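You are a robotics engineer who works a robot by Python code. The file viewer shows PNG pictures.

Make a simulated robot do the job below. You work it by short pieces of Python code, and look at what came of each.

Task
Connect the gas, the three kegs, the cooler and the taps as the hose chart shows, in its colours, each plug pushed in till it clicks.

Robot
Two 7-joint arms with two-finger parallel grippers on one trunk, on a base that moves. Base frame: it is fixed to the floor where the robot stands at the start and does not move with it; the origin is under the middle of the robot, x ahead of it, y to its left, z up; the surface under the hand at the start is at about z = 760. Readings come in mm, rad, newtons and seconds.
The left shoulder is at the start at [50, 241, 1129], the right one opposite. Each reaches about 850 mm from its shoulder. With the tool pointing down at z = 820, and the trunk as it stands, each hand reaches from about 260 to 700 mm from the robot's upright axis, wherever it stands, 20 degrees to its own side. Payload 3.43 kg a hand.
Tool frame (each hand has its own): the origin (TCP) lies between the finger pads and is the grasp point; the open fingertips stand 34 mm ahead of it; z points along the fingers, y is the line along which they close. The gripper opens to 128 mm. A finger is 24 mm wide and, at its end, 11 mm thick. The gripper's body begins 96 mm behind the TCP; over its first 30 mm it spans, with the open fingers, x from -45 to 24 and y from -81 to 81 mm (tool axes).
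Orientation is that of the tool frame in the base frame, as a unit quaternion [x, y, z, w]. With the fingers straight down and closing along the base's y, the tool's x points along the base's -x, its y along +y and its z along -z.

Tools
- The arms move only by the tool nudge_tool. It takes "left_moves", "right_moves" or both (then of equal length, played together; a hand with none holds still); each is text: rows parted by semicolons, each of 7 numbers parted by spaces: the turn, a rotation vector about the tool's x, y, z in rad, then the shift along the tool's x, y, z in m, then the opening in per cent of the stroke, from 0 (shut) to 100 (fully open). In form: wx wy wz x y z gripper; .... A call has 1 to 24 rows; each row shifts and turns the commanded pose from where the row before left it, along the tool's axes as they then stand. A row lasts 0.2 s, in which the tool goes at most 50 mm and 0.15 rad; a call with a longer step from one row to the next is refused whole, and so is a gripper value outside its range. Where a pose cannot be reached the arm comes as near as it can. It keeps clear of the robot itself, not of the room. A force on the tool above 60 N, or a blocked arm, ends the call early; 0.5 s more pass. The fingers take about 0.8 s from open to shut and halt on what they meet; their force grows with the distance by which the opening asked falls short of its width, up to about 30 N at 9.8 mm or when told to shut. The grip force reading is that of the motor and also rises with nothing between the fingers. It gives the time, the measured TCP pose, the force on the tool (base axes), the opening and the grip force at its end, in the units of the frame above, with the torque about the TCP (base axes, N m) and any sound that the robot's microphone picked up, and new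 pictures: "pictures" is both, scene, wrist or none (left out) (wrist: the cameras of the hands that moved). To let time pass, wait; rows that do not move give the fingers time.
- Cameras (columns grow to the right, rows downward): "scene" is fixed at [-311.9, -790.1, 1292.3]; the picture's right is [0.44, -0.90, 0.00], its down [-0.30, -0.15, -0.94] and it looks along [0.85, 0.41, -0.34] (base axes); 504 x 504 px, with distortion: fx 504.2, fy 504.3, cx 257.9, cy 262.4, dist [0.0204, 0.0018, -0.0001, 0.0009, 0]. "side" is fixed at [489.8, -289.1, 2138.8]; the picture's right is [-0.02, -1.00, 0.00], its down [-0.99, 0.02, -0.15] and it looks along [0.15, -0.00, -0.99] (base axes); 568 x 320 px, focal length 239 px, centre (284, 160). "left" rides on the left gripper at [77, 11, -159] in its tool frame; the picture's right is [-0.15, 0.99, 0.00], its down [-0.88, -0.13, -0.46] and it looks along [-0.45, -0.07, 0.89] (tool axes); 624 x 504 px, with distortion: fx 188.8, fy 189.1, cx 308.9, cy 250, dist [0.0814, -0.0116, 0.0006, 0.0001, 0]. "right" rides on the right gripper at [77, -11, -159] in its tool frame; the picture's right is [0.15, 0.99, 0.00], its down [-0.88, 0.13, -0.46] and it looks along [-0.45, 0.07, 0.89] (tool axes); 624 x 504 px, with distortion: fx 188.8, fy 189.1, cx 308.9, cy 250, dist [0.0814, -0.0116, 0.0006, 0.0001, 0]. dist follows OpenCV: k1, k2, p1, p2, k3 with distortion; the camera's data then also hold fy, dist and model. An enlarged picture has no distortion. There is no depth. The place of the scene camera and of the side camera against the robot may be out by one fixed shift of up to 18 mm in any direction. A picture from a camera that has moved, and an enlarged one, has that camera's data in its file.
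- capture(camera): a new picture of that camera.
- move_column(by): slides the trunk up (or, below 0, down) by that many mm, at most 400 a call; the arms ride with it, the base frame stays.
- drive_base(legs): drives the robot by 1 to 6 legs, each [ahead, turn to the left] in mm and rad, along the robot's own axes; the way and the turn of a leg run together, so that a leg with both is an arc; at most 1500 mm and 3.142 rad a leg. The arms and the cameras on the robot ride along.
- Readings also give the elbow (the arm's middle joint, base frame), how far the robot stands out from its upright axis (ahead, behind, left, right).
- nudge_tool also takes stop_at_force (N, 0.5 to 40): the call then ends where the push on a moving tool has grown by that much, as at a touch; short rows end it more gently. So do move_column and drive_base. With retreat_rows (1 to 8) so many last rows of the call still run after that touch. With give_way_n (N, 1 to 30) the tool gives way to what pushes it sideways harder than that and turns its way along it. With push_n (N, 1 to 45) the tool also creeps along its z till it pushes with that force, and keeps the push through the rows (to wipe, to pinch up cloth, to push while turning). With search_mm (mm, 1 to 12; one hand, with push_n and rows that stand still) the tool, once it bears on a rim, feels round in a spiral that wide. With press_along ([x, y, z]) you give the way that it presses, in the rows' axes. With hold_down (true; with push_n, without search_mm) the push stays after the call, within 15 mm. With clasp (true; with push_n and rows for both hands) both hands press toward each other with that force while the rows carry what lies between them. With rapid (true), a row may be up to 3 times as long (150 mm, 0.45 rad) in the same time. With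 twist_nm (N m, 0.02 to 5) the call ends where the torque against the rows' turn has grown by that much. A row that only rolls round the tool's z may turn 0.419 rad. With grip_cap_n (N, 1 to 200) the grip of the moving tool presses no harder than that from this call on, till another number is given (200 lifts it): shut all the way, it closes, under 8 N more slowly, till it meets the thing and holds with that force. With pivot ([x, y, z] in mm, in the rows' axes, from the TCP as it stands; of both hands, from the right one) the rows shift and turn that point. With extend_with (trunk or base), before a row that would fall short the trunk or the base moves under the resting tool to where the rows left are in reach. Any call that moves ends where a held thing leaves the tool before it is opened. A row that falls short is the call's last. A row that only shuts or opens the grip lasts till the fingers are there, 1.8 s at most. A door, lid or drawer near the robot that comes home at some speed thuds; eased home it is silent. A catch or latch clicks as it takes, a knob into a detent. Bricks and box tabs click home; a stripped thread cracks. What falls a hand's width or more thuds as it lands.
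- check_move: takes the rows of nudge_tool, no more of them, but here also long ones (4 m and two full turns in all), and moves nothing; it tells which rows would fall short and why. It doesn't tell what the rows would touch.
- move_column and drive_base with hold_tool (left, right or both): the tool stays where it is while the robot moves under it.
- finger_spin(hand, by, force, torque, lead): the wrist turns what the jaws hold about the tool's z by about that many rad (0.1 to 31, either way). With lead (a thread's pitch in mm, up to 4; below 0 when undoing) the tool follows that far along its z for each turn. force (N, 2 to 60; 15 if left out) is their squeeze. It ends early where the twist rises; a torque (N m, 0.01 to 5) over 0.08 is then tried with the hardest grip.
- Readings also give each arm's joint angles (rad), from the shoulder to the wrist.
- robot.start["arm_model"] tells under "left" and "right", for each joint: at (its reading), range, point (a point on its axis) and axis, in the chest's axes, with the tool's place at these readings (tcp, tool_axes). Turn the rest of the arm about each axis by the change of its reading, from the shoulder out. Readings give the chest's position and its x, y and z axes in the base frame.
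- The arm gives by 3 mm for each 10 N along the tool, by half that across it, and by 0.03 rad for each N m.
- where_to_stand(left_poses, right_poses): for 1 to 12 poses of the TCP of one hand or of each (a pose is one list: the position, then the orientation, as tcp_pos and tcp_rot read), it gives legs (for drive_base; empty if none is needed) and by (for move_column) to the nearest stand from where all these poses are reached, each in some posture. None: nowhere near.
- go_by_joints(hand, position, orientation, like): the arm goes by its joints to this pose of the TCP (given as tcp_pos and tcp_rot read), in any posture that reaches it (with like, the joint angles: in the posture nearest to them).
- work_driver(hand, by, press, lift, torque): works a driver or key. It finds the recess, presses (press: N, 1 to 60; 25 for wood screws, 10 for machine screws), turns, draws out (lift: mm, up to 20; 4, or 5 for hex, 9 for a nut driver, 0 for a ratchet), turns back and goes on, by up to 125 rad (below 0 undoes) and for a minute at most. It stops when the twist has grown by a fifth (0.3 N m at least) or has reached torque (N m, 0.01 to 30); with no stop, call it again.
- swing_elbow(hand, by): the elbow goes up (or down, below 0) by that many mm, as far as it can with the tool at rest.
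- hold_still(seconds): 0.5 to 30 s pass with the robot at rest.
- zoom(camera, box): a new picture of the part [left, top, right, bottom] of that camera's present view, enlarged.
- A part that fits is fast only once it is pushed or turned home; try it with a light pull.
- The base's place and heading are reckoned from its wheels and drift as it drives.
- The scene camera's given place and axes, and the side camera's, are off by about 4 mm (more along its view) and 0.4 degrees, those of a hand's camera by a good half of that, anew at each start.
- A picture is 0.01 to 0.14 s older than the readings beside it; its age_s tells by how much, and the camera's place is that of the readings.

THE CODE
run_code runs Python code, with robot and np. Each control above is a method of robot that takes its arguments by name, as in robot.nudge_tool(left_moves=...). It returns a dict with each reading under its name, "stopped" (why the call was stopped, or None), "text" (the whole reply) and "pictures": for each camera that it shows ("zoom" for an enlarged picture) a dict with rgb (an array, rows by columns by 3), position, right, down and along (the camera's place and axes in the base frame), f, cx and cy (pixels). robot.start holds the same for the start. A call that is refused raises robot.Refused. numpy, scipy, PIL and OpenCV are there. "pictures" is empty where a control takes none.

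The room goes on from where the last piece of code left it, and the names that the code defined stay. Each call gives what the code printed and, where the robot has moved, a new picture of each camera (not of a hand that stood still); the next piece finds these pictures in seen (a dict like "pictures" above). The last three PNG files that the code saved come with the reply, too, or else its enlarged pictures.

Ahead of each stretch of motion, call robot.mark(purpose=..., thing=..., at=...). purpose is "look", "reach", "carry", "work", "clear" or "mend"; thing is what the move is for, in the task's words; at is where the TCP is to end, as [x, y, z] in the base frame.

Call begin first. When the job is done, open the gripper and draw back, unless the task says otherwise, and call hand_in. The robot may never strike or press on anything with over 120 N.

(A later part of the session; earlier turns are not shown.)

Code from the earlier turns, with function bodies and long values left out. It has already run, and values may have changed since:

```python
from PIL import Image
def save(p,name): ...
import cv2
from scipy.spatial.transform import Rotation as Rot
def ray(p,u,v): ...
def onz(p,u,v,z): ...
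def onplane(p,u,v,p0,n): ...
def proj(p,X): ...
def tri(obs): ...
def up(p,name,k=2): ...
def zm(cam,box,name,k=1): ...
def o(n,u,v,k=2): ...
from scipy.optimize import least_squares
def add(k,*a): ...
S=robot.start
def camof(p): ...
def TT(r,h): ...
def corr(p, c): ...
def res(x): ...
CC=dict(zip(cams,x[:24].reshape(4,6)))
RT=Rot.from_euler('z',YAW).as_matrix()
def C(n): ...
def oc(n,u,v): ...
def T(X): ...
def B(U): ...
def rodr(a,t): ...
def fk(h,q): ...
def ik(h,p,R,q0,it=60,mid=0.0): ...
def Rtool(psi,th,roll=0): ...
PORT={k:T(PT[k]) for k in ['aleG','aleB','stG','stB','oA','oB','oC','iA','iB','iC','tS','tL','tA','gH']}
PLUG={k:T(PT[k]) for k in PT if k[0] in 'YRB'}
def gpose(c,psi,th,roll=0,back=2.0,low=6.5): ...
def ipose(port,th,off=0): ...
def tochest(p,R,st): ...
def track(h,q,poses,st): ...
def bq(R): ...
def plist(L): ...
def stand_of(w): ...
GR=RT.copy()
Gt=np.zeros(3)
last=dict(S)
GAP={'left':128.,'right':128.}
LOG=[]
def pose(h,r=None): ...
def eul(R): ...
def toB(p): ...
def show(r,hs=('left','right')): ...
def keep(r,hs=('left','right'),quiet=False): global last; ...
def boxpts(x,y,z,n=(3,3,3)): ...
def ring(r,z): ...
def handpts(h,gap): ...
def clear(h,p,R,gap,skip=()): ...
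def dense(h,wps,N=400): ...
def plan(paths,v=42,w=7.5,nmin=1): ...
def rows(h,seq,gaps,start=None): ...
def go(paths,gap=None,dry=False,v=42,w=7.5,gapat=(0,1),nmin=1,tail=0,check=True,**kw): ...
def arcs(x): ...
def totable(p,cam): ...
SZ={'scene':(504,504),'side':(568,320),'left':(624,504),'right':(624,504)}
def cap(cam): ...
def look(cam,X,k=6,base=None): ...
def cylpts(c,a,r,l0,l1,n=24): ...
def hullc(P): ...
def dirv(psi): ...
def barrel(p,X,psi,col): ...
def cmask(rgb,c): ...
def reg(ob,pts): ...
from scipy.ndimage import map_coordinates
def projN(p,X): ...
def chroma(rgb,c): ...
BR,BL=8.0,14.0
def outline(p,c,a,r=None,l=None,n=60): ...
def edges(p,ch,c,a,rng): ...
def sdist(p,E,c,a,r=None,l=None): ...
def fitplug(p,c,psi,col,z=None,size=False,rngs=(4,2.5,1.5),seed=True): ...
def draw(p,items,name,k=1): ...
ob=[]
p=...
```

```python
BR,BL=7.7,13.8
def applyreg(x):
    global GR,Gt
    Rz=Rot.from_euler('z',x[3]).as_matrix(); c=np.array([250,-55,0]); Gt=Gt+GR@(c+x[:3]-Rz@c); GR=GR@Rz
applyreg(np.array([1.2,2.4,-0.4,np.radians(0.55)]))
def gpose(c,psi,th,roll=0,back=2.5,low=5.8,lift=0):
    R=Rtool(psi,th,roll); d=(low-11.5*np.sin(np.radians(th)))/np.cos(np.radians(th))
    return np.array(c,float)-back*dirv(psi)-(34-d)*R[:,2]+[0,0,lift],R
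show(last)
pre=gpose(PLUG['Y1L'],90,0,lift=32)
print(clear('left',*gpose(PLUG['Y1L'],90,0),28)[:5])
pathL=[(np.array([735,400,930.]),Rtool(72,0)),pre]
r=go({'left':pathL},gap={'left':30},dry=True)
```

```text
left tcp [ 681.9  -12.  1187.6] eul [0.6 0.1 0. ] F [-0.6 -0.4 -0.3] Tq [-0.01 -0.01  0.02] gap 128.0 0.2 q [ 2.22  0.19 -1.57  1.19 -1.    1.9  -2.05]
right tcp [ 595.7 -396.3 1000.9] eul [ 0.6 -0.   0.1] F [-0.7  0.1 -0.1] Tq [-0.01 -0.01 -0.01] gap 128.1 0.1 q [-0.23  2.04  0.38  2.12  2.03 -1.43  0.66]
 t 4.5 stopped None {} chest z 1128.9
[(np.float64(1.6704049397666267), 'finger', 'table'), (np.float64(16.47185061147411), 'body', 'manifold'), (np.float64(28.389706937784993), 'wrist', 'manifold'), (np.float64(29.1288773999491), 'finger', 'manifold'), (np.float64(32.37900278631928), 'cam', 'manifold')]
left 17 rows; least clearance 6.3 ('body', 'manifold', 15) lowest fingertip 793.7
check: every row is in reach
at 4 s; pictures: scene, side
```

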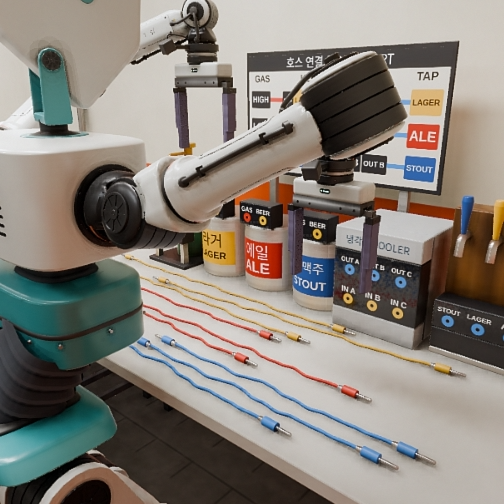

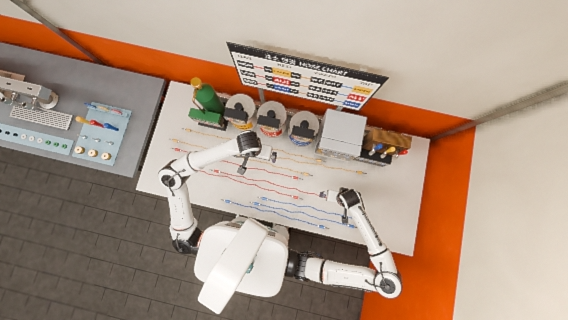

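```python
g=gpose(PLUG['Y1L'],90,0)
pre=(g[0]+[-6,3,45],g[1])
robot.mark(purpose='reach',thing='yellow hose, left plug',at=toB(g[0]))
r=go({'left':[(np.array([725,410,930.]),Rtool(74,0)),pre]},gap={'left':30},check=False)
print(pre[0])
def measure(h,k,c=None,psi=None,k_=5,name='m.png',**kw):
    c=PLUG[k] if c is None else np.array(c,float); psi=(90 if k[-1]=='L' else -90) if psi is None else psi
    p=look(h,c,k_); x,E,e=fitplug(p,c,psi,k[0],**kw); cc=np.array([x[0],x[1],c[2]])
    print(k,h,cc.round(1),'psi',round(x[2],1),'vs',(cc-c).round(1),len(E),round(e,2))
    draw(p,[(outline(p,cc,dirv(x[2]))[2],(0,255,0),True),(E,(255,0,0),False),(projN(p,[cc+44*dirv(x[2])]),(255,0,255),False)],name)
    return cc,x[2]
c,psi=measure('left','Y1L')
```

```text
left 17 rows; least clearance 15.6 ('body', 'manifold', 15) lowest fingertip 806.7
left tcp [788.8 479.2 843.1] eul [90.  -0.1  0.2] F [0.7 0.4 0.7] Tq [0.02 0.   0.01] gap 30.1 0.0 q [ 1.65  0.87 -2.01  0.76 -1.25  1.35 -1.74]
 t 8.3 stopped None {"left joints allow a turn about the tool's z of": [1.222, -4.712]} chest z 1129.6
[790.316 479.472 840.67 ]
Y1L left [793.8 480.4 767.5] psi 89.8 vs [-2.5  1.5  0. ] 57 0.32
at 8 s; pictures: scene, left, side, m.png
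```

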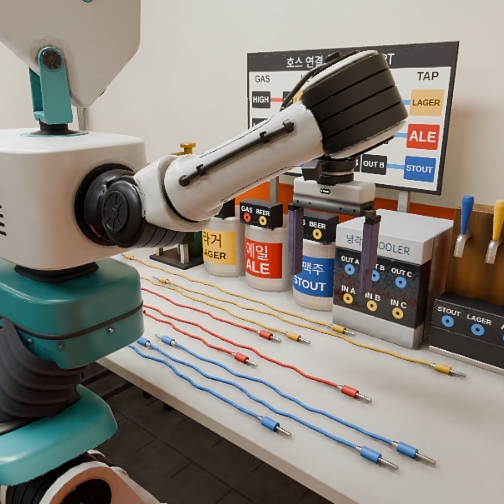

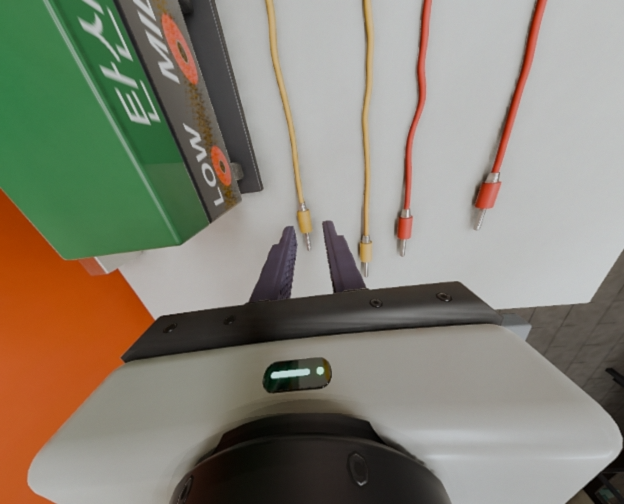

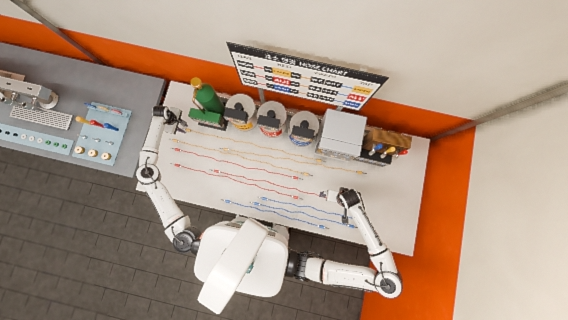

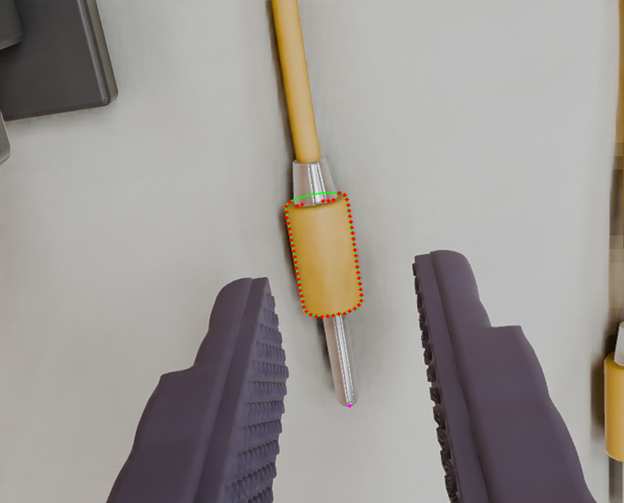

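```python
RR=13.0
def ringpts(c,r,n=48):
    t=np.linspace(0,2*np.pi,n,endpoint=False); return np.array(c)+np.c_[0*t,r*np.cos(t),r*np.sin(t)]
def portcol(k): return 'R' if (k[-1]=='G' or k[0]=='g') else ('Y' if (k[0]=='i' or k in('laB','aleB','stB')) else 'B')
def ringedges(p,ch,c,r,rng,sign=1):
    t=np.linspace(0,2*np.pi,72,endpoint=False); rr=np.arange(max(r-rng,0.3),r+rng,0.04); E=[]
    for a in t:
        Q=projN(p,np.array(c)+np.c_[0*rr,rr*np.cos(a),rr*np.sin(a)]); H,W=ch.shape
        if Q.min()<1 or Q[:,0].max()>W-1 or Q[:,1].max()>H-1: continue
        v=sign*map_coordinates(ch,[Q[:,1]-0.5,Q[:,0]-0.5],order=1,mode='nearest')
        hi=v[:len(v)//2].max(); lo=v[len(v)//2:].min()
        if hi-lo<0.15: continue
        th=(hi+lo)/2; i=np.where((v[:-1]>=th)&(v[1:]<th))[0]
        if len(i)==0: continue
        i=i[np.argmin(np.abs(rr[i]-r))]; E.append(Q[i])
    return np.array(E)
def onface(p,E,u):
    D=p['along']+np.outer((E[:,0]-p['cx'])/p['f'],p['right'])+np.outer((E[:,1]-p['cy'])/p['f'],p['down']); return p['position']+D*((u-p['position'][0])/D[:,0])[:,None]
def fitring(p,c,col,rngs=(7,3,1.5),r=None):
    ch=chroma(p['rgb'],col); x=np.array([c[1],c[2],r or RR])
    for rng in rngs:
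        E=ringedges(p,ch,[c[0],x[0],x[1]],x[2],rng); W=onface(p,E,c[0])
        s=least_squares(lambda x:np.hypot(W[:,1]-x[0],W[:,2]-x[1])-x[2],x,loss='cauchy',f_scale=0.15); x=s.x
    return np.array([c[0],x[0],x[1]]),x[2],E,np.median(np.abs(s.fun))
b=cap('scene')
for k in ['aleG','aleB','tS','tL','iC']:
    p=look('scene',PORT[k],6,b); cc,rr,E,e=fitring(p,PORT[k],portcol(k)); print(k,cc-PORT[k],rr,len(E),e)
b=cap('left'); ob=[]
for k in ['gL','gM']:
    p=look('left',PORT[k],5,b); cc,rr,E,e=fitring(p,PORT[k]+[-2,1,0],portcol(k)); print(k,cc-PORT[k],rr,len(E),e); ob.append(('left',k,p,proj(p,cc)))
    draw(p,[(projN(p,ringpts(cc,rr)),(0,255,0),True),(E,(0,0,255),False)],k+'.png')
for k in ['Y1L','Y3L','R1L','R3L']:
    p=look('left',PLUG[k],6,b); x,E,e=fitplug(p,PLUG[k],90,k[0],size=True); print(k,(x[:2]-PLUG[k][:2]).round(1),x[2:].round(2),e)
```

```text
aleG [ 0.    -0.868  0.083] 12.960006187660248 72 0.09851284646166825
aleB [ 0.    -0.571  0.155] 13.047811778065793 72 0.08870457546804467
tS [ 0.    -0.306  0.146] 12.375779421105399 72 0.05943684437955543
tL [ 0.    -0.19   0.119] 12.319546647306732 72 0.021570034132252225
iC [ 0.    -0.434 -0.184] 12.599774387419089 72 0.056473822958809095
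gL [-2.     1.337 -3.447] 12.54318171494703 72 0.047528985112228916
gM [-2.     0.05  -4.042] 12.536805062473103 72 0.05074445576421027
Y1L [-2.5  2.5] [89.69  7.74 12.68] 0.2141770303965842
Y3L [-2.3  2.6] [88.21  7.64 12.8 ] 0.23940909278294953
R1L [-2.   2.6] [89.66  7.63 12.05] 0.273054521112158
R3L [-3.  3.] [88.11  7.68 12.93] 0.09734390052125264
at 8 s; pictures: gL.png, gM.png
```

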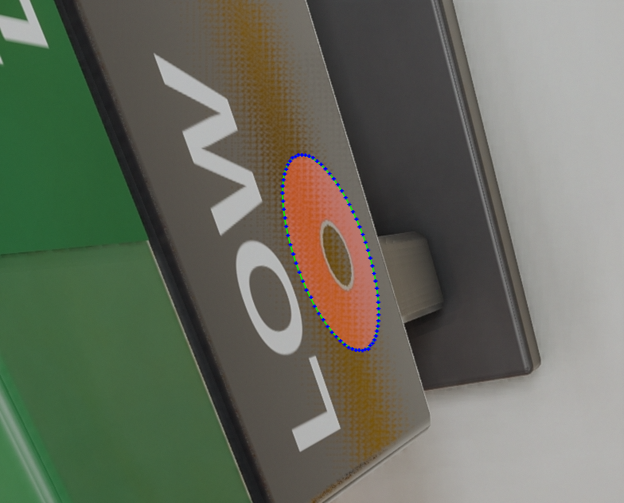

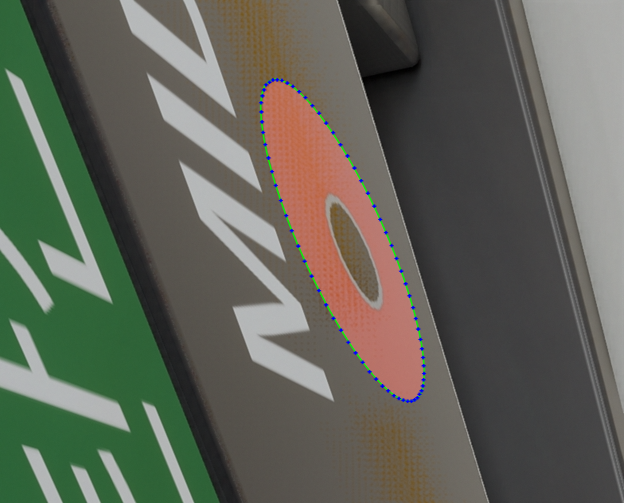

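```python
c=np.array([793.8,480.8,767.5]); g=gpose(c,89.8,0)
r=go({'left':[(g[0]+[0,0,18],g[1]),g]},gap={'left':26},v=20,check=False,tail=1)
print(g[0])
def inhand(h,c,psi):
    p,R=pose(h); return R.T@(np.array(c)-p),R.T@dirv(psi)
print(inhand('left',c,89.8))
def grip(h,gap,**kw):
    r=keep(robot.nudge_tool(**{h+'_moves':'0 0 0 0 0 0 %.2f'%(gap/1.28)},**kw),[h]); GAP[h]=gap; return r
cc,ps=measure('left','Y1L',c,89.8,seed=False)
```

```text
left 5 rows; least clearance 18.1 ('body', 'manifold', 2) lowest fingertip 761.7
left tcp [793.8 478.8 794.5] eul [90.  -0.1  0.1] F [0.2 0.4 0.5] Tq [-0.02  0.05 -0.01] gap 26.2 0.5 q [ 1.52  0.81 -1.99  0.66 -1.22  1.27 -1.78]
 t 10.4 stopped None {"left joints allow a turn about the tool's z of": [1.222, -4.887]} chest z 1129.6
[793.791 478.3   795.7  ]
(array([-2.086,  0.01 , 26.997]), array([-1.   , -0.004, -0.002]))
Y1L left [793.2 481.  767.5] psi 90.5 vs [-0.6  0.2  0. ] 55 0.68
at 10 s; pictures: scene, left, side, m.png
```

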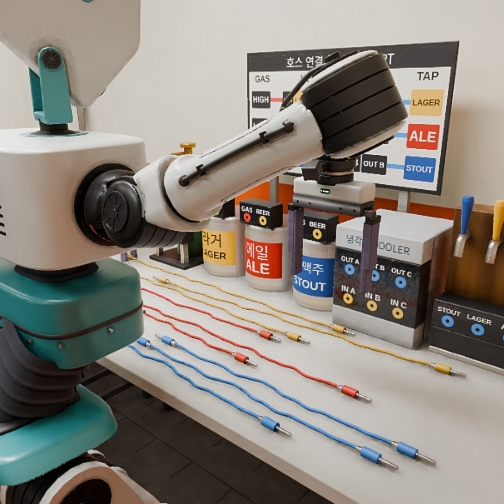

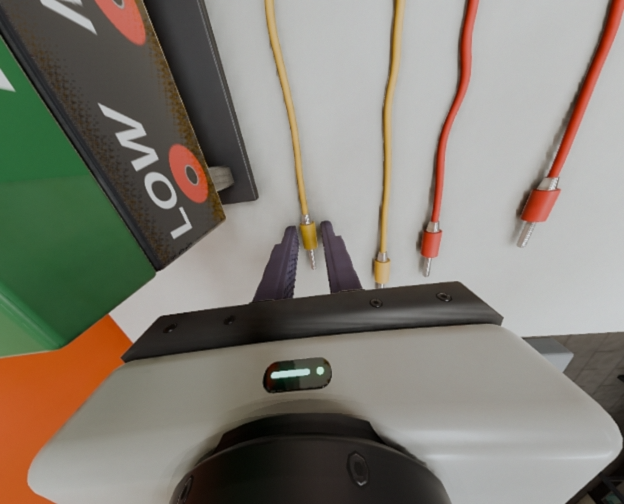

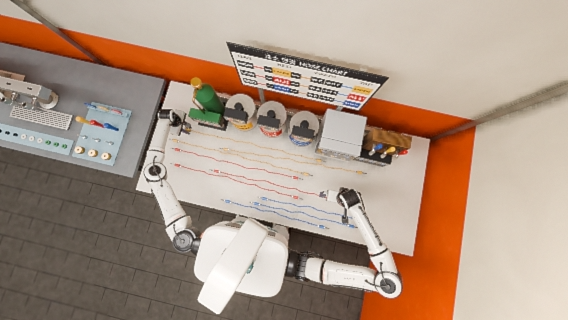

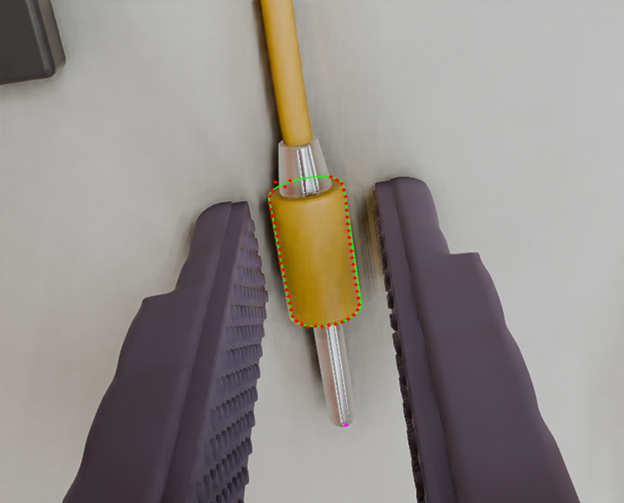

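```python
HOLD={}
r=grip('left',0)
ic,ia=inhand('left',[793.5,481,767.5],90); ic[1]=0; ia[1]=0; HOLD['left']=(ic,ia/np.linalg.norm(ia)); print(HOLD)
def heldpic(h,name,k=5):
    p,R=pose(h); ic,ia=HOLD[h]; c=p+R@ic; a=R@ia; pic=look(h,c+12*a,k)
    draw(pic,[(outline(pic,c,a)[2],(0,255,0),True),(outline(pic,c+29*a,a,3.1,14.5)[2],(255,0,255),True)],name,2); return pic
ref=heldpic('left','h0.png')
def plugpose(h,c,psi,th,roll=0):
    R=Rtool(psi,th,roll); return np.array(c,float)-R@HOLD[h][0],R
path=[plugpose('left',[792,505,800],90,5),plugpose('left',[784,622,875],90,33)]
robot.mark(purpose='carry',thing='yellow hose, left plug',at=toB(path[-1][0]))
r=go({'left':path},v=25)
hp=heldpic('left','h1.png')
def sideview(u,w,k=3,name='sv.png',z=770):
    p=look('side',[u,w,z],k); up(p,name,2); return p
sv=sideview(760,-150,4)
```

```text
left tcp [793.8 478.6 794.5] eul [90.  -0.1  0.1] F [-0.2 -0.3  0. ] Tq [-0.   -0.02 -0.02] gap 14.4 30.5 q [ 1.52  0.81 -1.99  0.66 -1.22  1.27 -1.78]
 t 11.0 stopped None {'left_mean force': [-0.13, -0.04, 1.07], 'right_mean force': [0.15, 0.2, 0.13], "left joints allow a turn about the tool's z of": [1.222, -4.887]} chest z 1129.5
{'left': (array([-2.407,  0.   , 26.997]), array([-1.   ,  0.   , -0.002]))}
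left 9 rows; least clearance 21.2 ('body', 'manifold', 0) lowest fingertip 768.9
check: every row is in reach
left tcp [784.7 605.5 895.6] eul [89.9 33.1 -0.3] F [-0.4  0.2 -0.5] Tq [0.   0.   0.03] gap 14.4 30.3 q [ 1.78  0.89 -2.18  0.85 -1.77  1.29 -1.55]
 t 13.2 stopped None {"left joints allow a turn about the tool's z of": [1.396, -4.538]} chest z 1127.4
at 13 s; pictures: scene, left, side, h0.png, h1.png, sv.png
```

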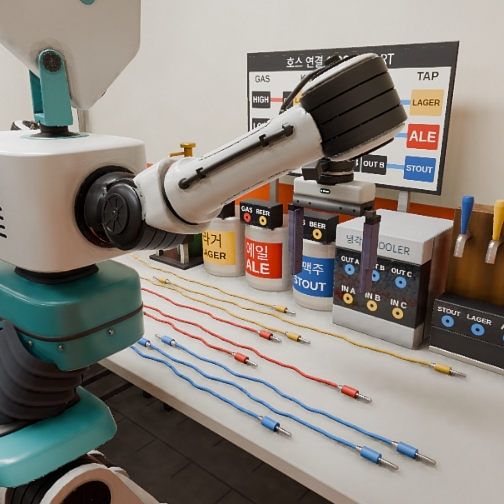

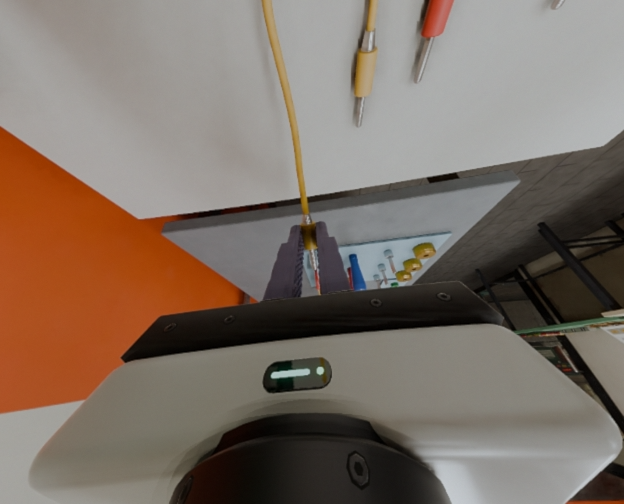

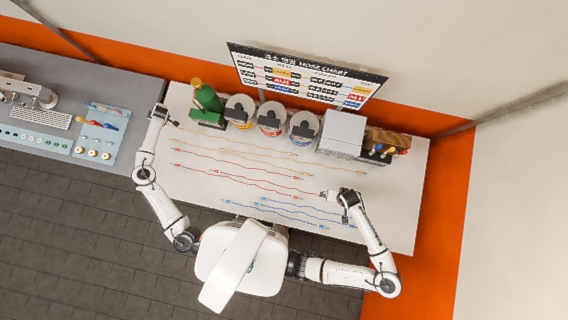

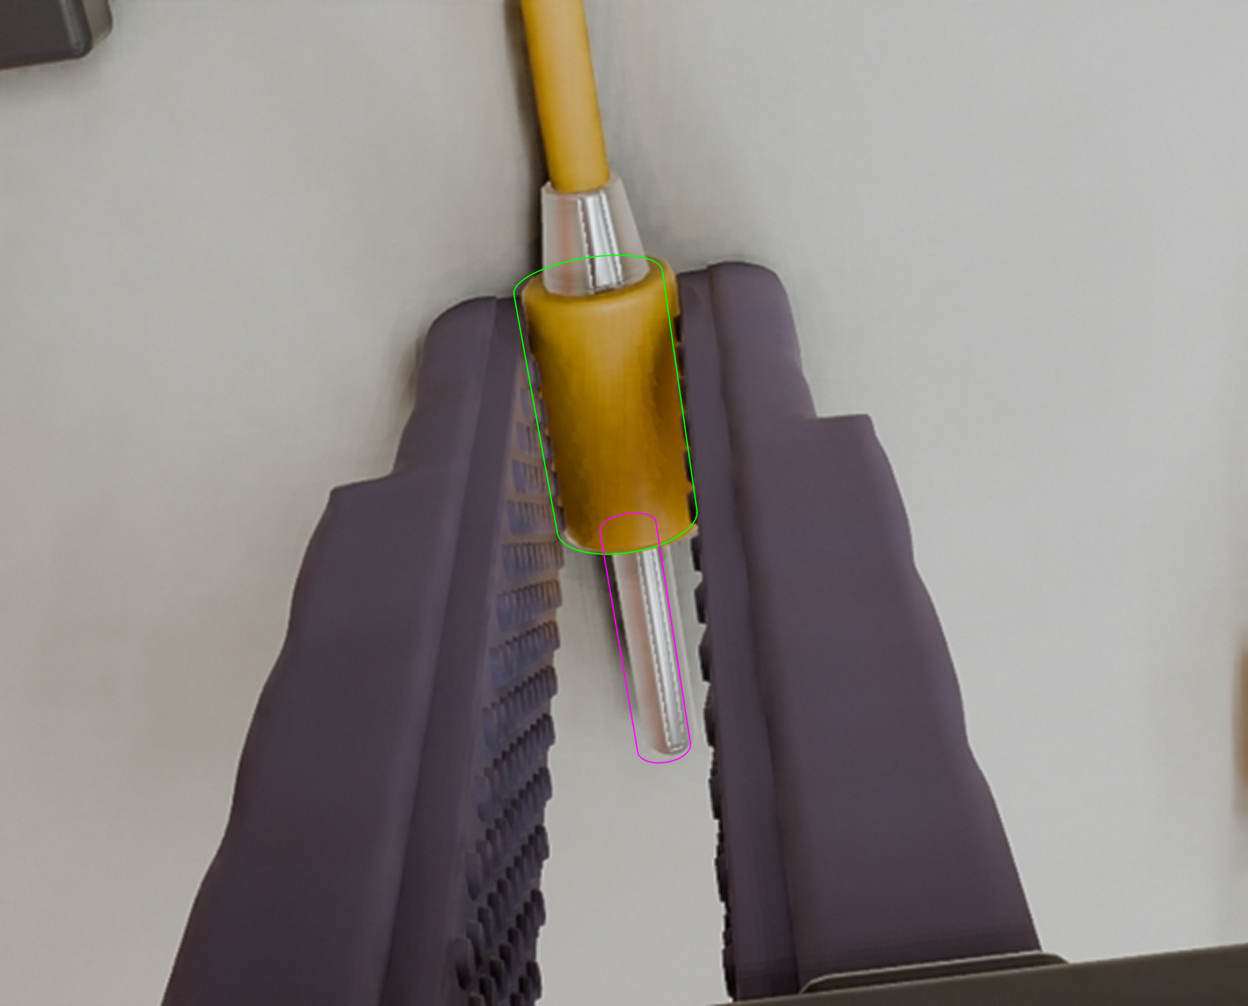

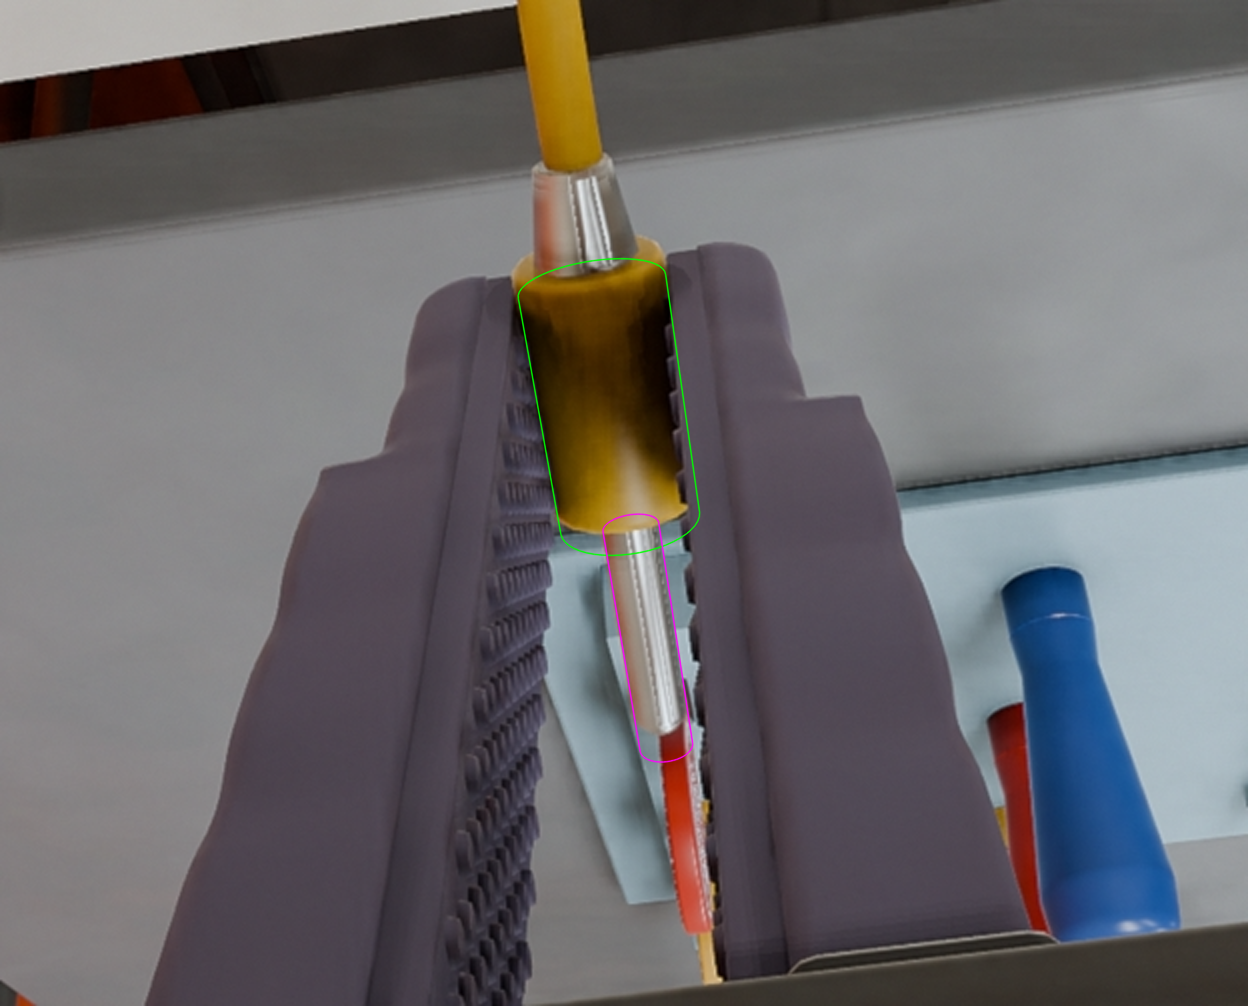

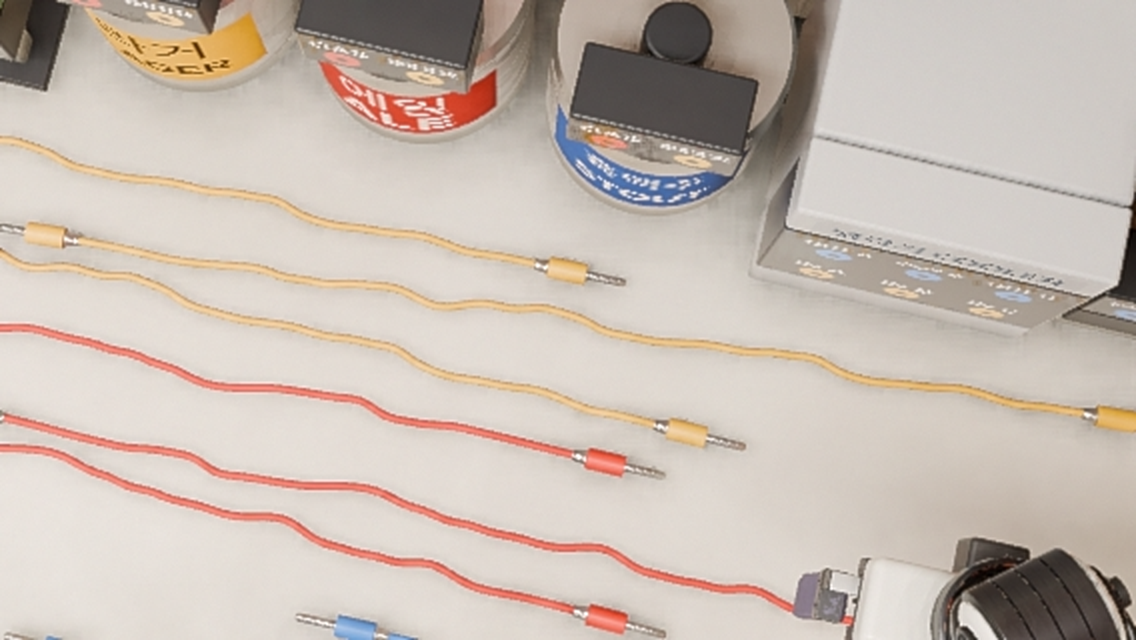

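```python
for pic,r_ in [(ref,LOG[-2]),(hp,LOG[-1])]:
    p,R=pose('left',r_); print(pic['f'],pic['cx'],pic['cy'],R.T@(pic['position']-p),R.T@pic['along'],R.T@pic['right'])
for i in range(3):
    r_=robot.capture(camera='left'); pic=totable(r_['pictures']['left'],'left'); print(R.T@(pic['position']-p),R.T@pic['along'],[k for k in r_])
def calc(cam,c,psi,col,k=6):
    p=look(cam,c,k); x,E,e=fitplug(p,c,psi,col); print(cam,x.round(1),len(E),round(e,2)); return p,x,E
for cam in ['side','scene']: calc(cam,np.array([792,-150,767.5]),-90,'Y')
```

```text
957.3 306.5 276.4 [  75.547   12.239 -160.041] [-0.454 -0.068  0.889] [-0.148  0.989  0.   ]
956.5 301.5 266.5 [  77.364   11.838 -160.475] [-0.449 -0.071  0.891] [-0.149  0.989  0.004]
[  77.364   11.838 -160.475] [-0.449 -0.071  0.891] ['stopped', 'text', 'taken', 'pictures']
[  77.364   11.838 -160.475] [-0.449 -0.071  0.891] ['stopped', 'text', 'taken', 'pictures']
[  77.364   11.838 -160.475] [-0.449 -0.071  0.891] ['stopped', 'text', 'taken', 'pictures']
side [ 795.9 -140.7  -89.3] 60 0.51
scene [ 795.5 -141.1  -90.6] 56 0.28
at 13 s; pictures: 134_zoom.png, 136_zoom.png
```

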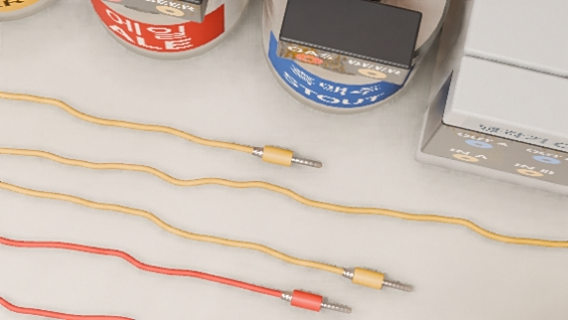

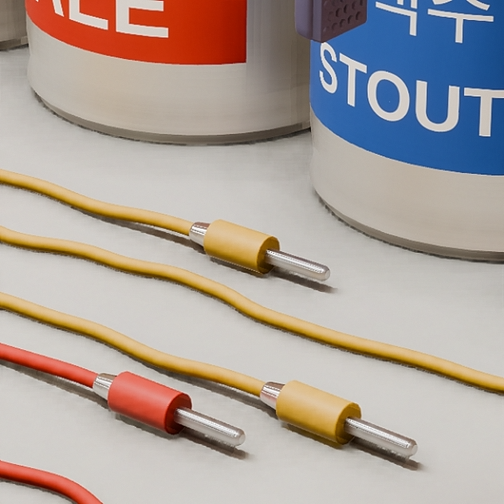

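```python
MOUNT={}
for h in ['left','right']:
    q=corr(S['pictures'][h],CC[h]); p,R=TT(S,h); MOUNT[h]=(R.T@(q['position']-p),R.T@np.array([q['right'],q['down'],q['along']]).T); print(h,MOUNT[h])
def totable(p,cam):
    if cam in MOUNT:
        q=dict(p); t,R=pose(cam); q['position']=t+R@MOUNT[cam][0]; q['right'],q['down'],q['along']=(R@MOUNT[cam][1]).T
    else:
        q=corr(p,CC[cam])
        for k in('position','right','down','along'): q[k]=RT.T@q[k]
    q['cam']=cam; return q
hp=heldpic('left','h1.png')
c=np.array([795.7,-141,767.5])
for th,ro,ps in [(20,0,-90),(22,0,-90),(25,0,-90),(22,4,-90),(22,-4,-90),(22,0,-86),(25,3,-86),(25,-3,-86)]:
    print(th,ro,ps,[(round(d,1),a,b) for d,a,b in clear('right',*gpose(c,ps,th,ro),26)[:4]])
print(Rtool(-90,0,5)[:,2])
def stand():
    c=GR.T@(np.array(last['chest position'])-Gt); A=GR.T@np.array(last['chest axes']).T
    return (c[0],c[1],np.degrees(np.arctan2(A[1,0],A[0,0])),c[2]-1129)
st=stand(); print(st)
for tgt in [(np.array([640,-250,900.]),Rtool(-70,15)),(np.array([680,-200,880.]),Rtool(-80,20))]:
    q1,ep,er=ik('right',*tochest(*tgt,st),[1.35,0.41,-1.65,1.6,1.21,-1.82,2.5],mid=0.1); print(q1,ep)
    q0=np.array(last['right_joint angles'])
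    for s in np.linspace(0,1,7):
        t,R,P,A=fk('right',q0+(q1-q0)*s); print((t+[st[0],st[1],1129]).round(),eul(R).round(),(P[3]+[st[0],st[1],1129]).round())
```

```text
left (array([  77.461,   11.746, -159.529]), array([[-0.15 , -0.881, -0.449],
       [ 0.989, -0.133, -0.07 ],
       [ 0.002, -0.454,  0.891]]))
right (array([  76.181,  -10.209, -159.303]), array([[ 0.146, -0.88 , -0.452],
       [ 0.989,  0.13 ,  0.067],
       [ 0.   , -0.457,  0.889]]))
20 0 -90 [(np.float64(1.5), 'finger', 'table'), (np.float64(7.9), 'body', 'stout'), (np.float64(11.6), 'body', 'aleBlk'), (np.float64(14.6), 'wrist', 'aleBlk')]
22 0 -90 [(np.float64(1.5), 'finger', 'table'), (np.float64(11.1), 'body', 'stout'), (np.float64(13.6), 'body', 'ale'), (np.float64(14.1), 'body', 'aleBlk')]
25 0 -90 [(np.float64(1.5), 'finger', 'table'), (np.float64(9.3), 'body', 'ale'), (np.float64(12.9), 'body', 'aleBlk'), (np.float64(13.6), 'wrist', 'aleBlk')]
22 4 -90 [(np.float64(-0.1), 'finger', 'table'), (np.float64(12.1), 'body', 'aleBlk'), (np.float64(17.7), 'body', 'stout'), (np.float64(23.0), 'body', 'ale')]
22 -4 -90 [(np.float64(-1.3), 'wrist', 'aleBlk'), (np.float64(-0.1), 'finger', 'table'), (np.float64(4.9), 'body', 'ale'), (np.float64(5.3), 'body', 'stout')]
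22 0 -86 [(np.float64(1.5), 'finger', 'table'), (np.float64(14.4), 'body', 'aleBlk'), (np.float64(16.1), 'body', 'stout'), (np.float64(16.8), 'body', 'ale')]
25 3 -86 [(np.float64(0.2), 'finger', 'table'), (np.float64(12.9), 'body', 'aleBlk'), (np.float64(21.1), 'body', 'ale'), (np.float64(25.7), 'body', 'stout')]
25 -3 -86 [(np.float64(0.2), 'finger', 'table'), (np.float64(6.2), 'body', 'ale'), (np.float64(10.3), 'wrist', 'aleBlk'), (np.float64(13.0), 'body', 'aleBlk')]
[ 0.087  0.    -0.996]
(np.float64(243.30812263741913), np.float64(-54.853605139580694), np.float64(0.5626001866518356), np.float64(-1.2000000000000455))
[ 1.537  0.724 -1.533  2.096  1.42  -1.82   2.584] 0.03756378351373171
[ 592. -400. 1002.] [0. 0. 0.] [ 344. -569. 1269.]
[ 576. -437.  973.] [-26.  -2.   5.] [ 308. -596. 1209.]
[ 573. -427.  933.] [-44.  -8.   7.] [ 310. -606. 1141.]
[ 582. -381.  900.] [-55. -14.   5.] [ 348. -599. 1085.]
[ 598. -323.  885.] [-61. -13.  -0.] [ 412. -574. 1060.]
[ 615. -275.  886.] [-65.  -3.  -3.] [ 482. -536. 1072.]
[ 638. -254.  901.] [-71.  15.  -0.] [ 539. -486. 1122.]
[ 1.516  0.45  -1.589  1.801  1.379 -1.864  2.74 ] 0.04668775838253504
[ 592. -400. 1002.] [0. 0. 0.] [ 344. -569. 1269.]
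[ 584. -444.  967.] [-30.  -3.   7.] [ 309. -599. 1195.]
[ 587. -428.  914.] [-51. -13.   8.] [ 320. -605. 1114.]
[ 605. -368.  873.] [-63. -20.   2.] [ 372. -586. 1052.]
[ 625. -293.  855.] [-68. -17.  -6.] [ 450. -545. 1029.]
[ 646. -233.  857.] [-73.  -2.  -9.] [ 527. -485. 1052.]
[ 679. -204.  881.] [-81.  20.  -0.] [ 581. -413. 1113.]
at 13 s; pictures: h1.png
```

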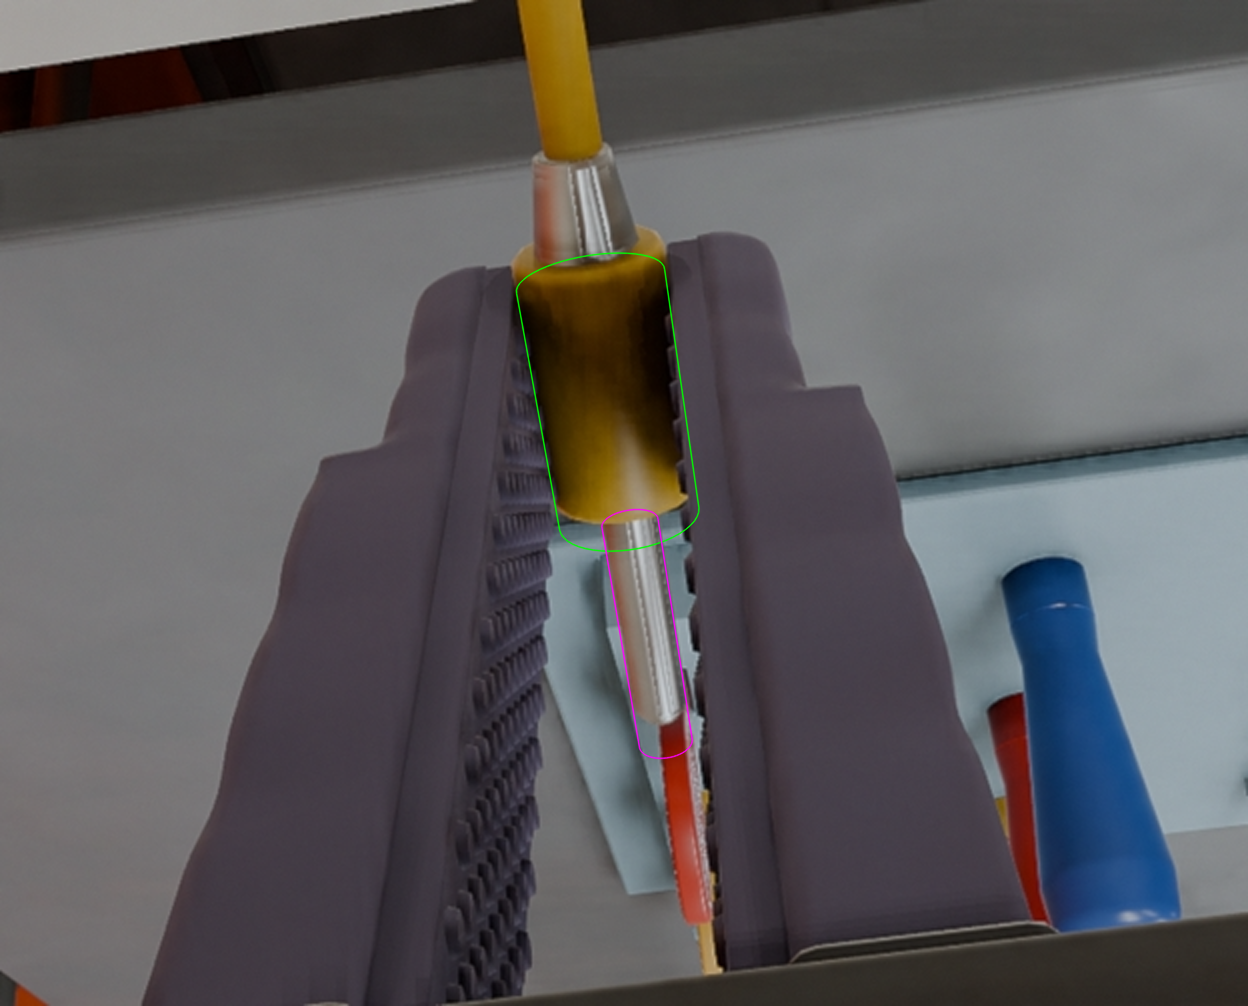

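```python
HOLD['left']=(np.array([0.1,0,27.3]),np.array([-1.,0,0]))
c=np.array([795.7,-141,767.5]); g=gpose(c,-89,22,2,low=5.3)
pre=(g[0]+[-5,0,22],g[1])
print([(round(d,1),a,b) for d,a,b in clear('right',*pre,30)[:4]],[(round(d,1),a,b) for d,a,b in clear('right',*g,26)[:4]])
tgt=(np.array([680,-200,885.]),Rtool(-80,20))
q1,ep,er=ik('right',*tochest(*tgt,stand()),[1.35,0.41,-1.65,1.6,1.21,-1.82,2.5],mid=0.1)
robot.mark(purpose='reach',thing='yellow hose, right plug',at=toB(g[0]))
r=keep(robot.go_by_joints(hand='right',position=toB(tgt[0]),orientation=[float(v) for v in Rot.from_matrix(GR@tgt[1]).as_quat()],like=[float(v) for v in q1]))
path=[(pre[0]+[-35,-8,14],Rtool(-87,22,2)),pre]
r=go({'right':path},gap={'right':28},gapat=(0,0.7),v=30,dry=True)
```

```text
[(np.float64(8.4), 'body', 'aleBlk'), (np.float64(18.0), 'body', 'stBlk'), (np.float64(19.3), 'body', 'stout'), (np.float64(23.1), 'finger', 'table')] [(np.float64(1.2), 'finger', 'table'), (np.float64(11.8), 'body', 'aleBlk'), (np.float64(15.7), 'body', 'stout'), (np.float64(18.9), 'body', 'ale')]
left tcp [784.4 605.3 895.9] eul [89.7 33.  -0.3] F [-0.7 -1.   0.5] Tq [ 0.   -0.02 -0.02] gap 14.4 29.7 q [ 1.78  0.89 -2.18  0.86 -1.77  1.29 -1.55]
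right tcp [ 680.7 -199.5  885.8] eul [-79.8  19.9   0.1] F [ 0.3  0.1 -0.6] Tq [ 0.    0.   -0.02] gap 128.1 0.0 q [ 1.57  0.45 -1.63  1.8   1.42 -1.84  2.74]
 t 17.0 stopped None {} chest z 1125.1
right 7 rows; least clearance 8.4 ('body', 'aleBlk', 6) lowest fingertip 783.4
check: every row is in reach
at 17 s; pictures: scene, right, side
```

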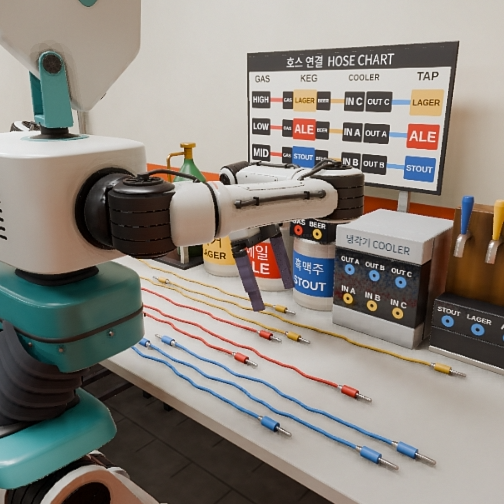

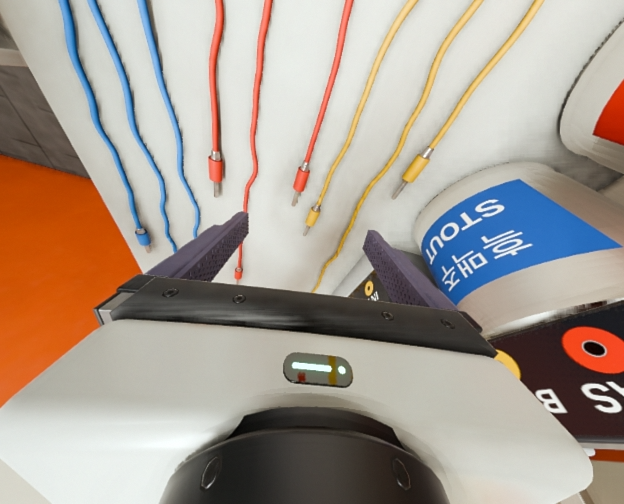

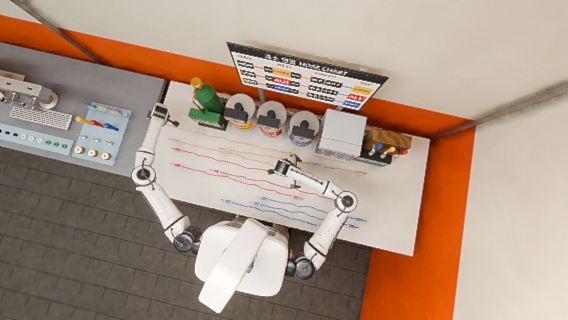

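```python
p_,R_=TT(S,'right')
for uv in [(632,452),(190,402),(620,365),(715,325),(186,240)]:
    print([ (R_.T@(onplane(*oc('g1',*uv),p_+R_@[xx,0,0],R_[:,0])-p_)).round() for xx in (24,-24)])
cc,ps=measure('right','Y1R',c,-90,k_=6,name='m0.png')
r=go({'right':path},gap={'right':28},gapat=(0,0.25),v=25,check=False,stop_at_force=None) if False else go({'right':path},gap={'right':28},gapat=(0,0.25),v=25,check=False)
cc,ps=measure('right','Y1R',c,-90)
```

```text
[array([ 24., -66., -97.]), array([-24., -37., -82.])]
[array([ 24.,  63., -95.]), array([-24., 102., -80.])]
[array([  24.,  -63., -117.]), array([ -24.,  -35., -104.])]
[array([  24.,  -89., -129.]), array([ -24.,  -62., -117.])]
[array([  24.,   60., -137.]), array([ -24.,   99., -125.])]
Y1R right [ 794.  -142.2  767.5] psi -88.7 vs [-1.7 -1.2  0. ] 60 0.4
right 8 rows; least clearance 8.4 ('body', 'aleBlk', 7) lowest fingertip 783.4
right tcp [ 789.  -127.7  819.7] eul [-89.   22.1   1.8] F [ 0.9 -0.4 -0.3] Tq [ 0.   -0.05  0.  ] gap 28.3 0.1 q [ 1.47  0.01 -1.72  0.99  1.32 -1.7   2.56]
 t 19.1 stopped None {"right joints allow a turn about the tool's z of": [0.349, -5.585]} chest z 1125.9
Y1R right [ 793.2 -141.9  767.5] psi -89.3 vs [-2.5 -0.9  0. ] 54 0.54
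at 19 s; pictures: scene, right, side, m0.png, m.png
```

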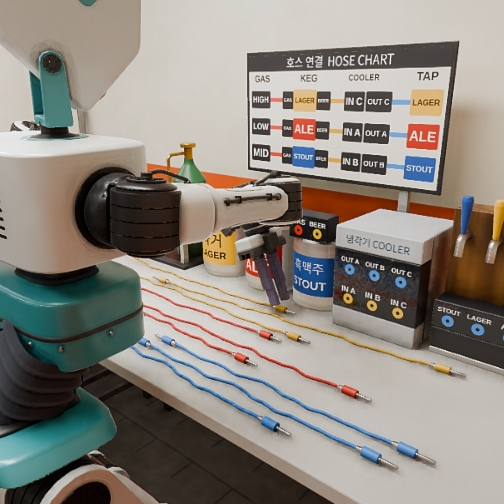

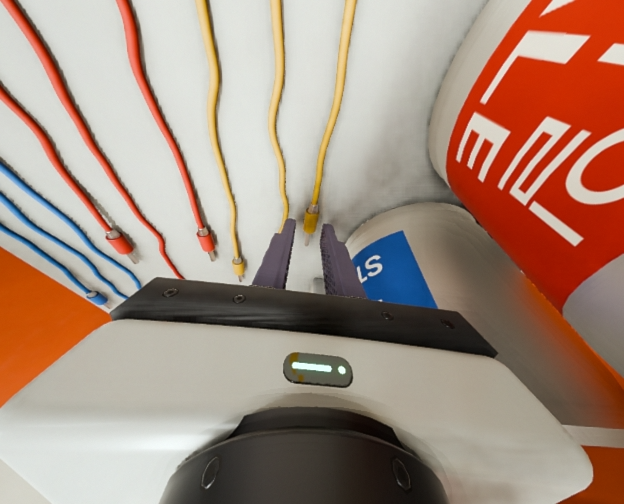

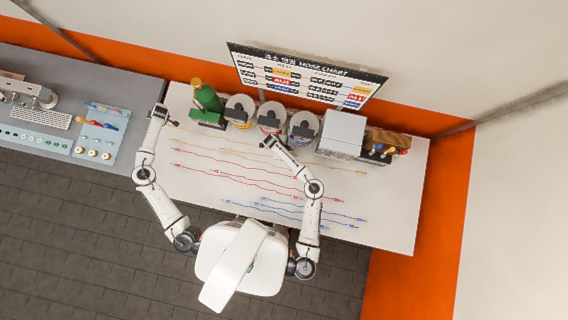

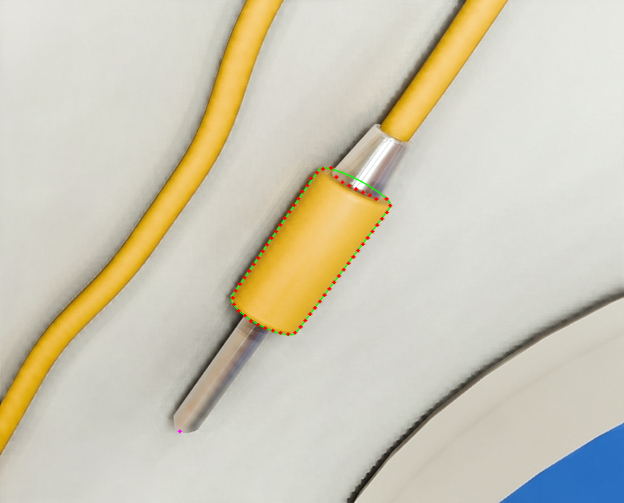

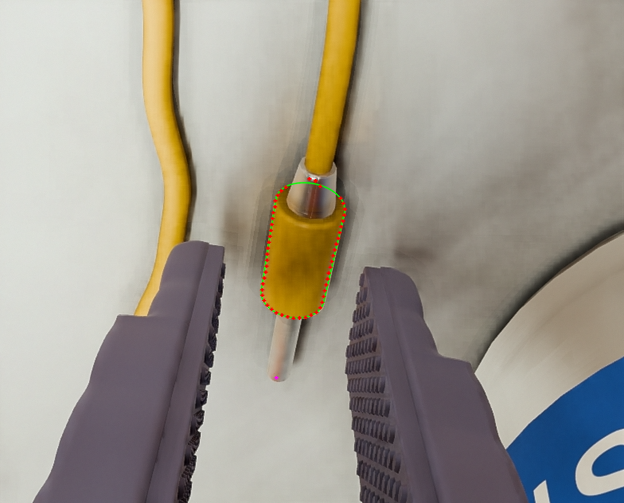

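```python
def fitheld(h,col,name='h.png',k=5,free=('s','y')):
    p,R=pose(h); ic,ia=HOLD[h]; pic=look(h,p+R@(ic+12*ia),k); ch=chroma(pic['rgb'],col); x=np.zeros(2)
    mk=lambda x:p+R@(ic+x[0]*ia+[0,x[1],0]); a=R@ia
    for rng in (4,2,1.2):
        E=edges(pic,ch,mk(x),a,rng)
        ax=projN(pic,[mk(x),mk(x)+a]); d=(ax[1]-ax[0]); d/=np.linalg.norm(d); s_=pic['f']/((mk(x)-pic['position'])@pic['along'])
        rel=E-ax[0]; al=rel@d/s_; la=rel@[-d[1],d[0]]/s_
        E=E[(al>0)&(np.abs(la)<6.3)]
        s=least_squares(lambda x:np.r_[sdist(pic,E,mk(x),a),x[1]*0.3],x,loss='cauchy',f_scale=0.7); x=s.x
    HOLD[h]=(ic+x[0]*ia,ia); c=p+R@HOLD[h][0]; print(h,'in hand',HOLD[h][0].round(2),'shift',x.round(2),len(E))
    draw(pic,[(outline(pic,c,a)[2],(0,255,0),True),(E,(255,0,0),False),(pinout(pic,c,a),(255,0,255),True)],name,2); return pic
def pinout(pic,c,a): return cv2.convexHull(projN(pic,np.vstack([cylpts(c,a,3.15,14,42.3),cylpts(c,a,1.6,43,44)])).astype(np.float32))[:,0]
def take(h,c,psi,th,roll=0,gap=26,col='Y',low=5.5,back=2.5):
    g=gpose(c,psi,th,roll,back=back,low=low); p0=pose(h)[0]
    r=go({h:[(g[0]+[0,0,0.55*(p0[2]-g[0][2])],g[1]),g]},gap={h:gap},gapat=(0,0.4),v=12,check=False,tail=1)
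    p,R=pose(h); print('miss',(p-g[0]).round(1))
    if r['stopped'] or np.linalg.norm(r[h+'_ft_force'])>4 or np.linalg.norm(p-g[0])>3.5: print('NOT gripping'); return
    grip(h,0)
    ic=g[1].T@(np.array(c)-g[0]); ic[1]=0; ia=g[1].T@dirv(psi); ia[1]=0; HOLD[h]=(ic,ia/np.linalg.norm(ia))
    return fitheld(h,col)
ref=take('right',[793.4,-141.9,767.5],-89,22,2,low=5.2)
```

```text
right 5 rows; least clearance 5.7 ('body', 'aleBlk', 1) lowest fingertip 761.5
right tcp [ 793.2 -126.3  797.5] eul [-89.6  21.7   2.1] F [0.3 0.1 0. ] Tq [-0.01 -0.01 -0.01] gap 26.6 0.0 q [ 1.43 -0.01 -1.72  0.94  1.3  -1.66  2.56]
 t 20.4 stopped None {"right joints allow a turn about the tool's z of": [0.524, -5.585]} chest z 1125.9
miss [ 1.1  0.8 -0.6]
right tcp [ 793.2 -126.4  797.4] eul [-89.6  21.7   2.1] F [-0.7 -0.2  0.3] Tq [-0.02 -0.    0.01] gap 14.3 29.9 q [ 1.43 -0.01 -1.72  0.94  1.3  -1.66  2.56]
 t 21.2 stopped None {'left_mean force': [0.21, 0.21, -0.29], 'right_mean force': [-0.13, -0.36, -0.13], "right joints allow a turn about the tool's z of": [0.524, -5.585]} chest z 1125.9
right in hand [-2.04  0.   33.86] shift [-0.3   0.14] 15
at 21 s; pictures: scene, right, side, h.png
```

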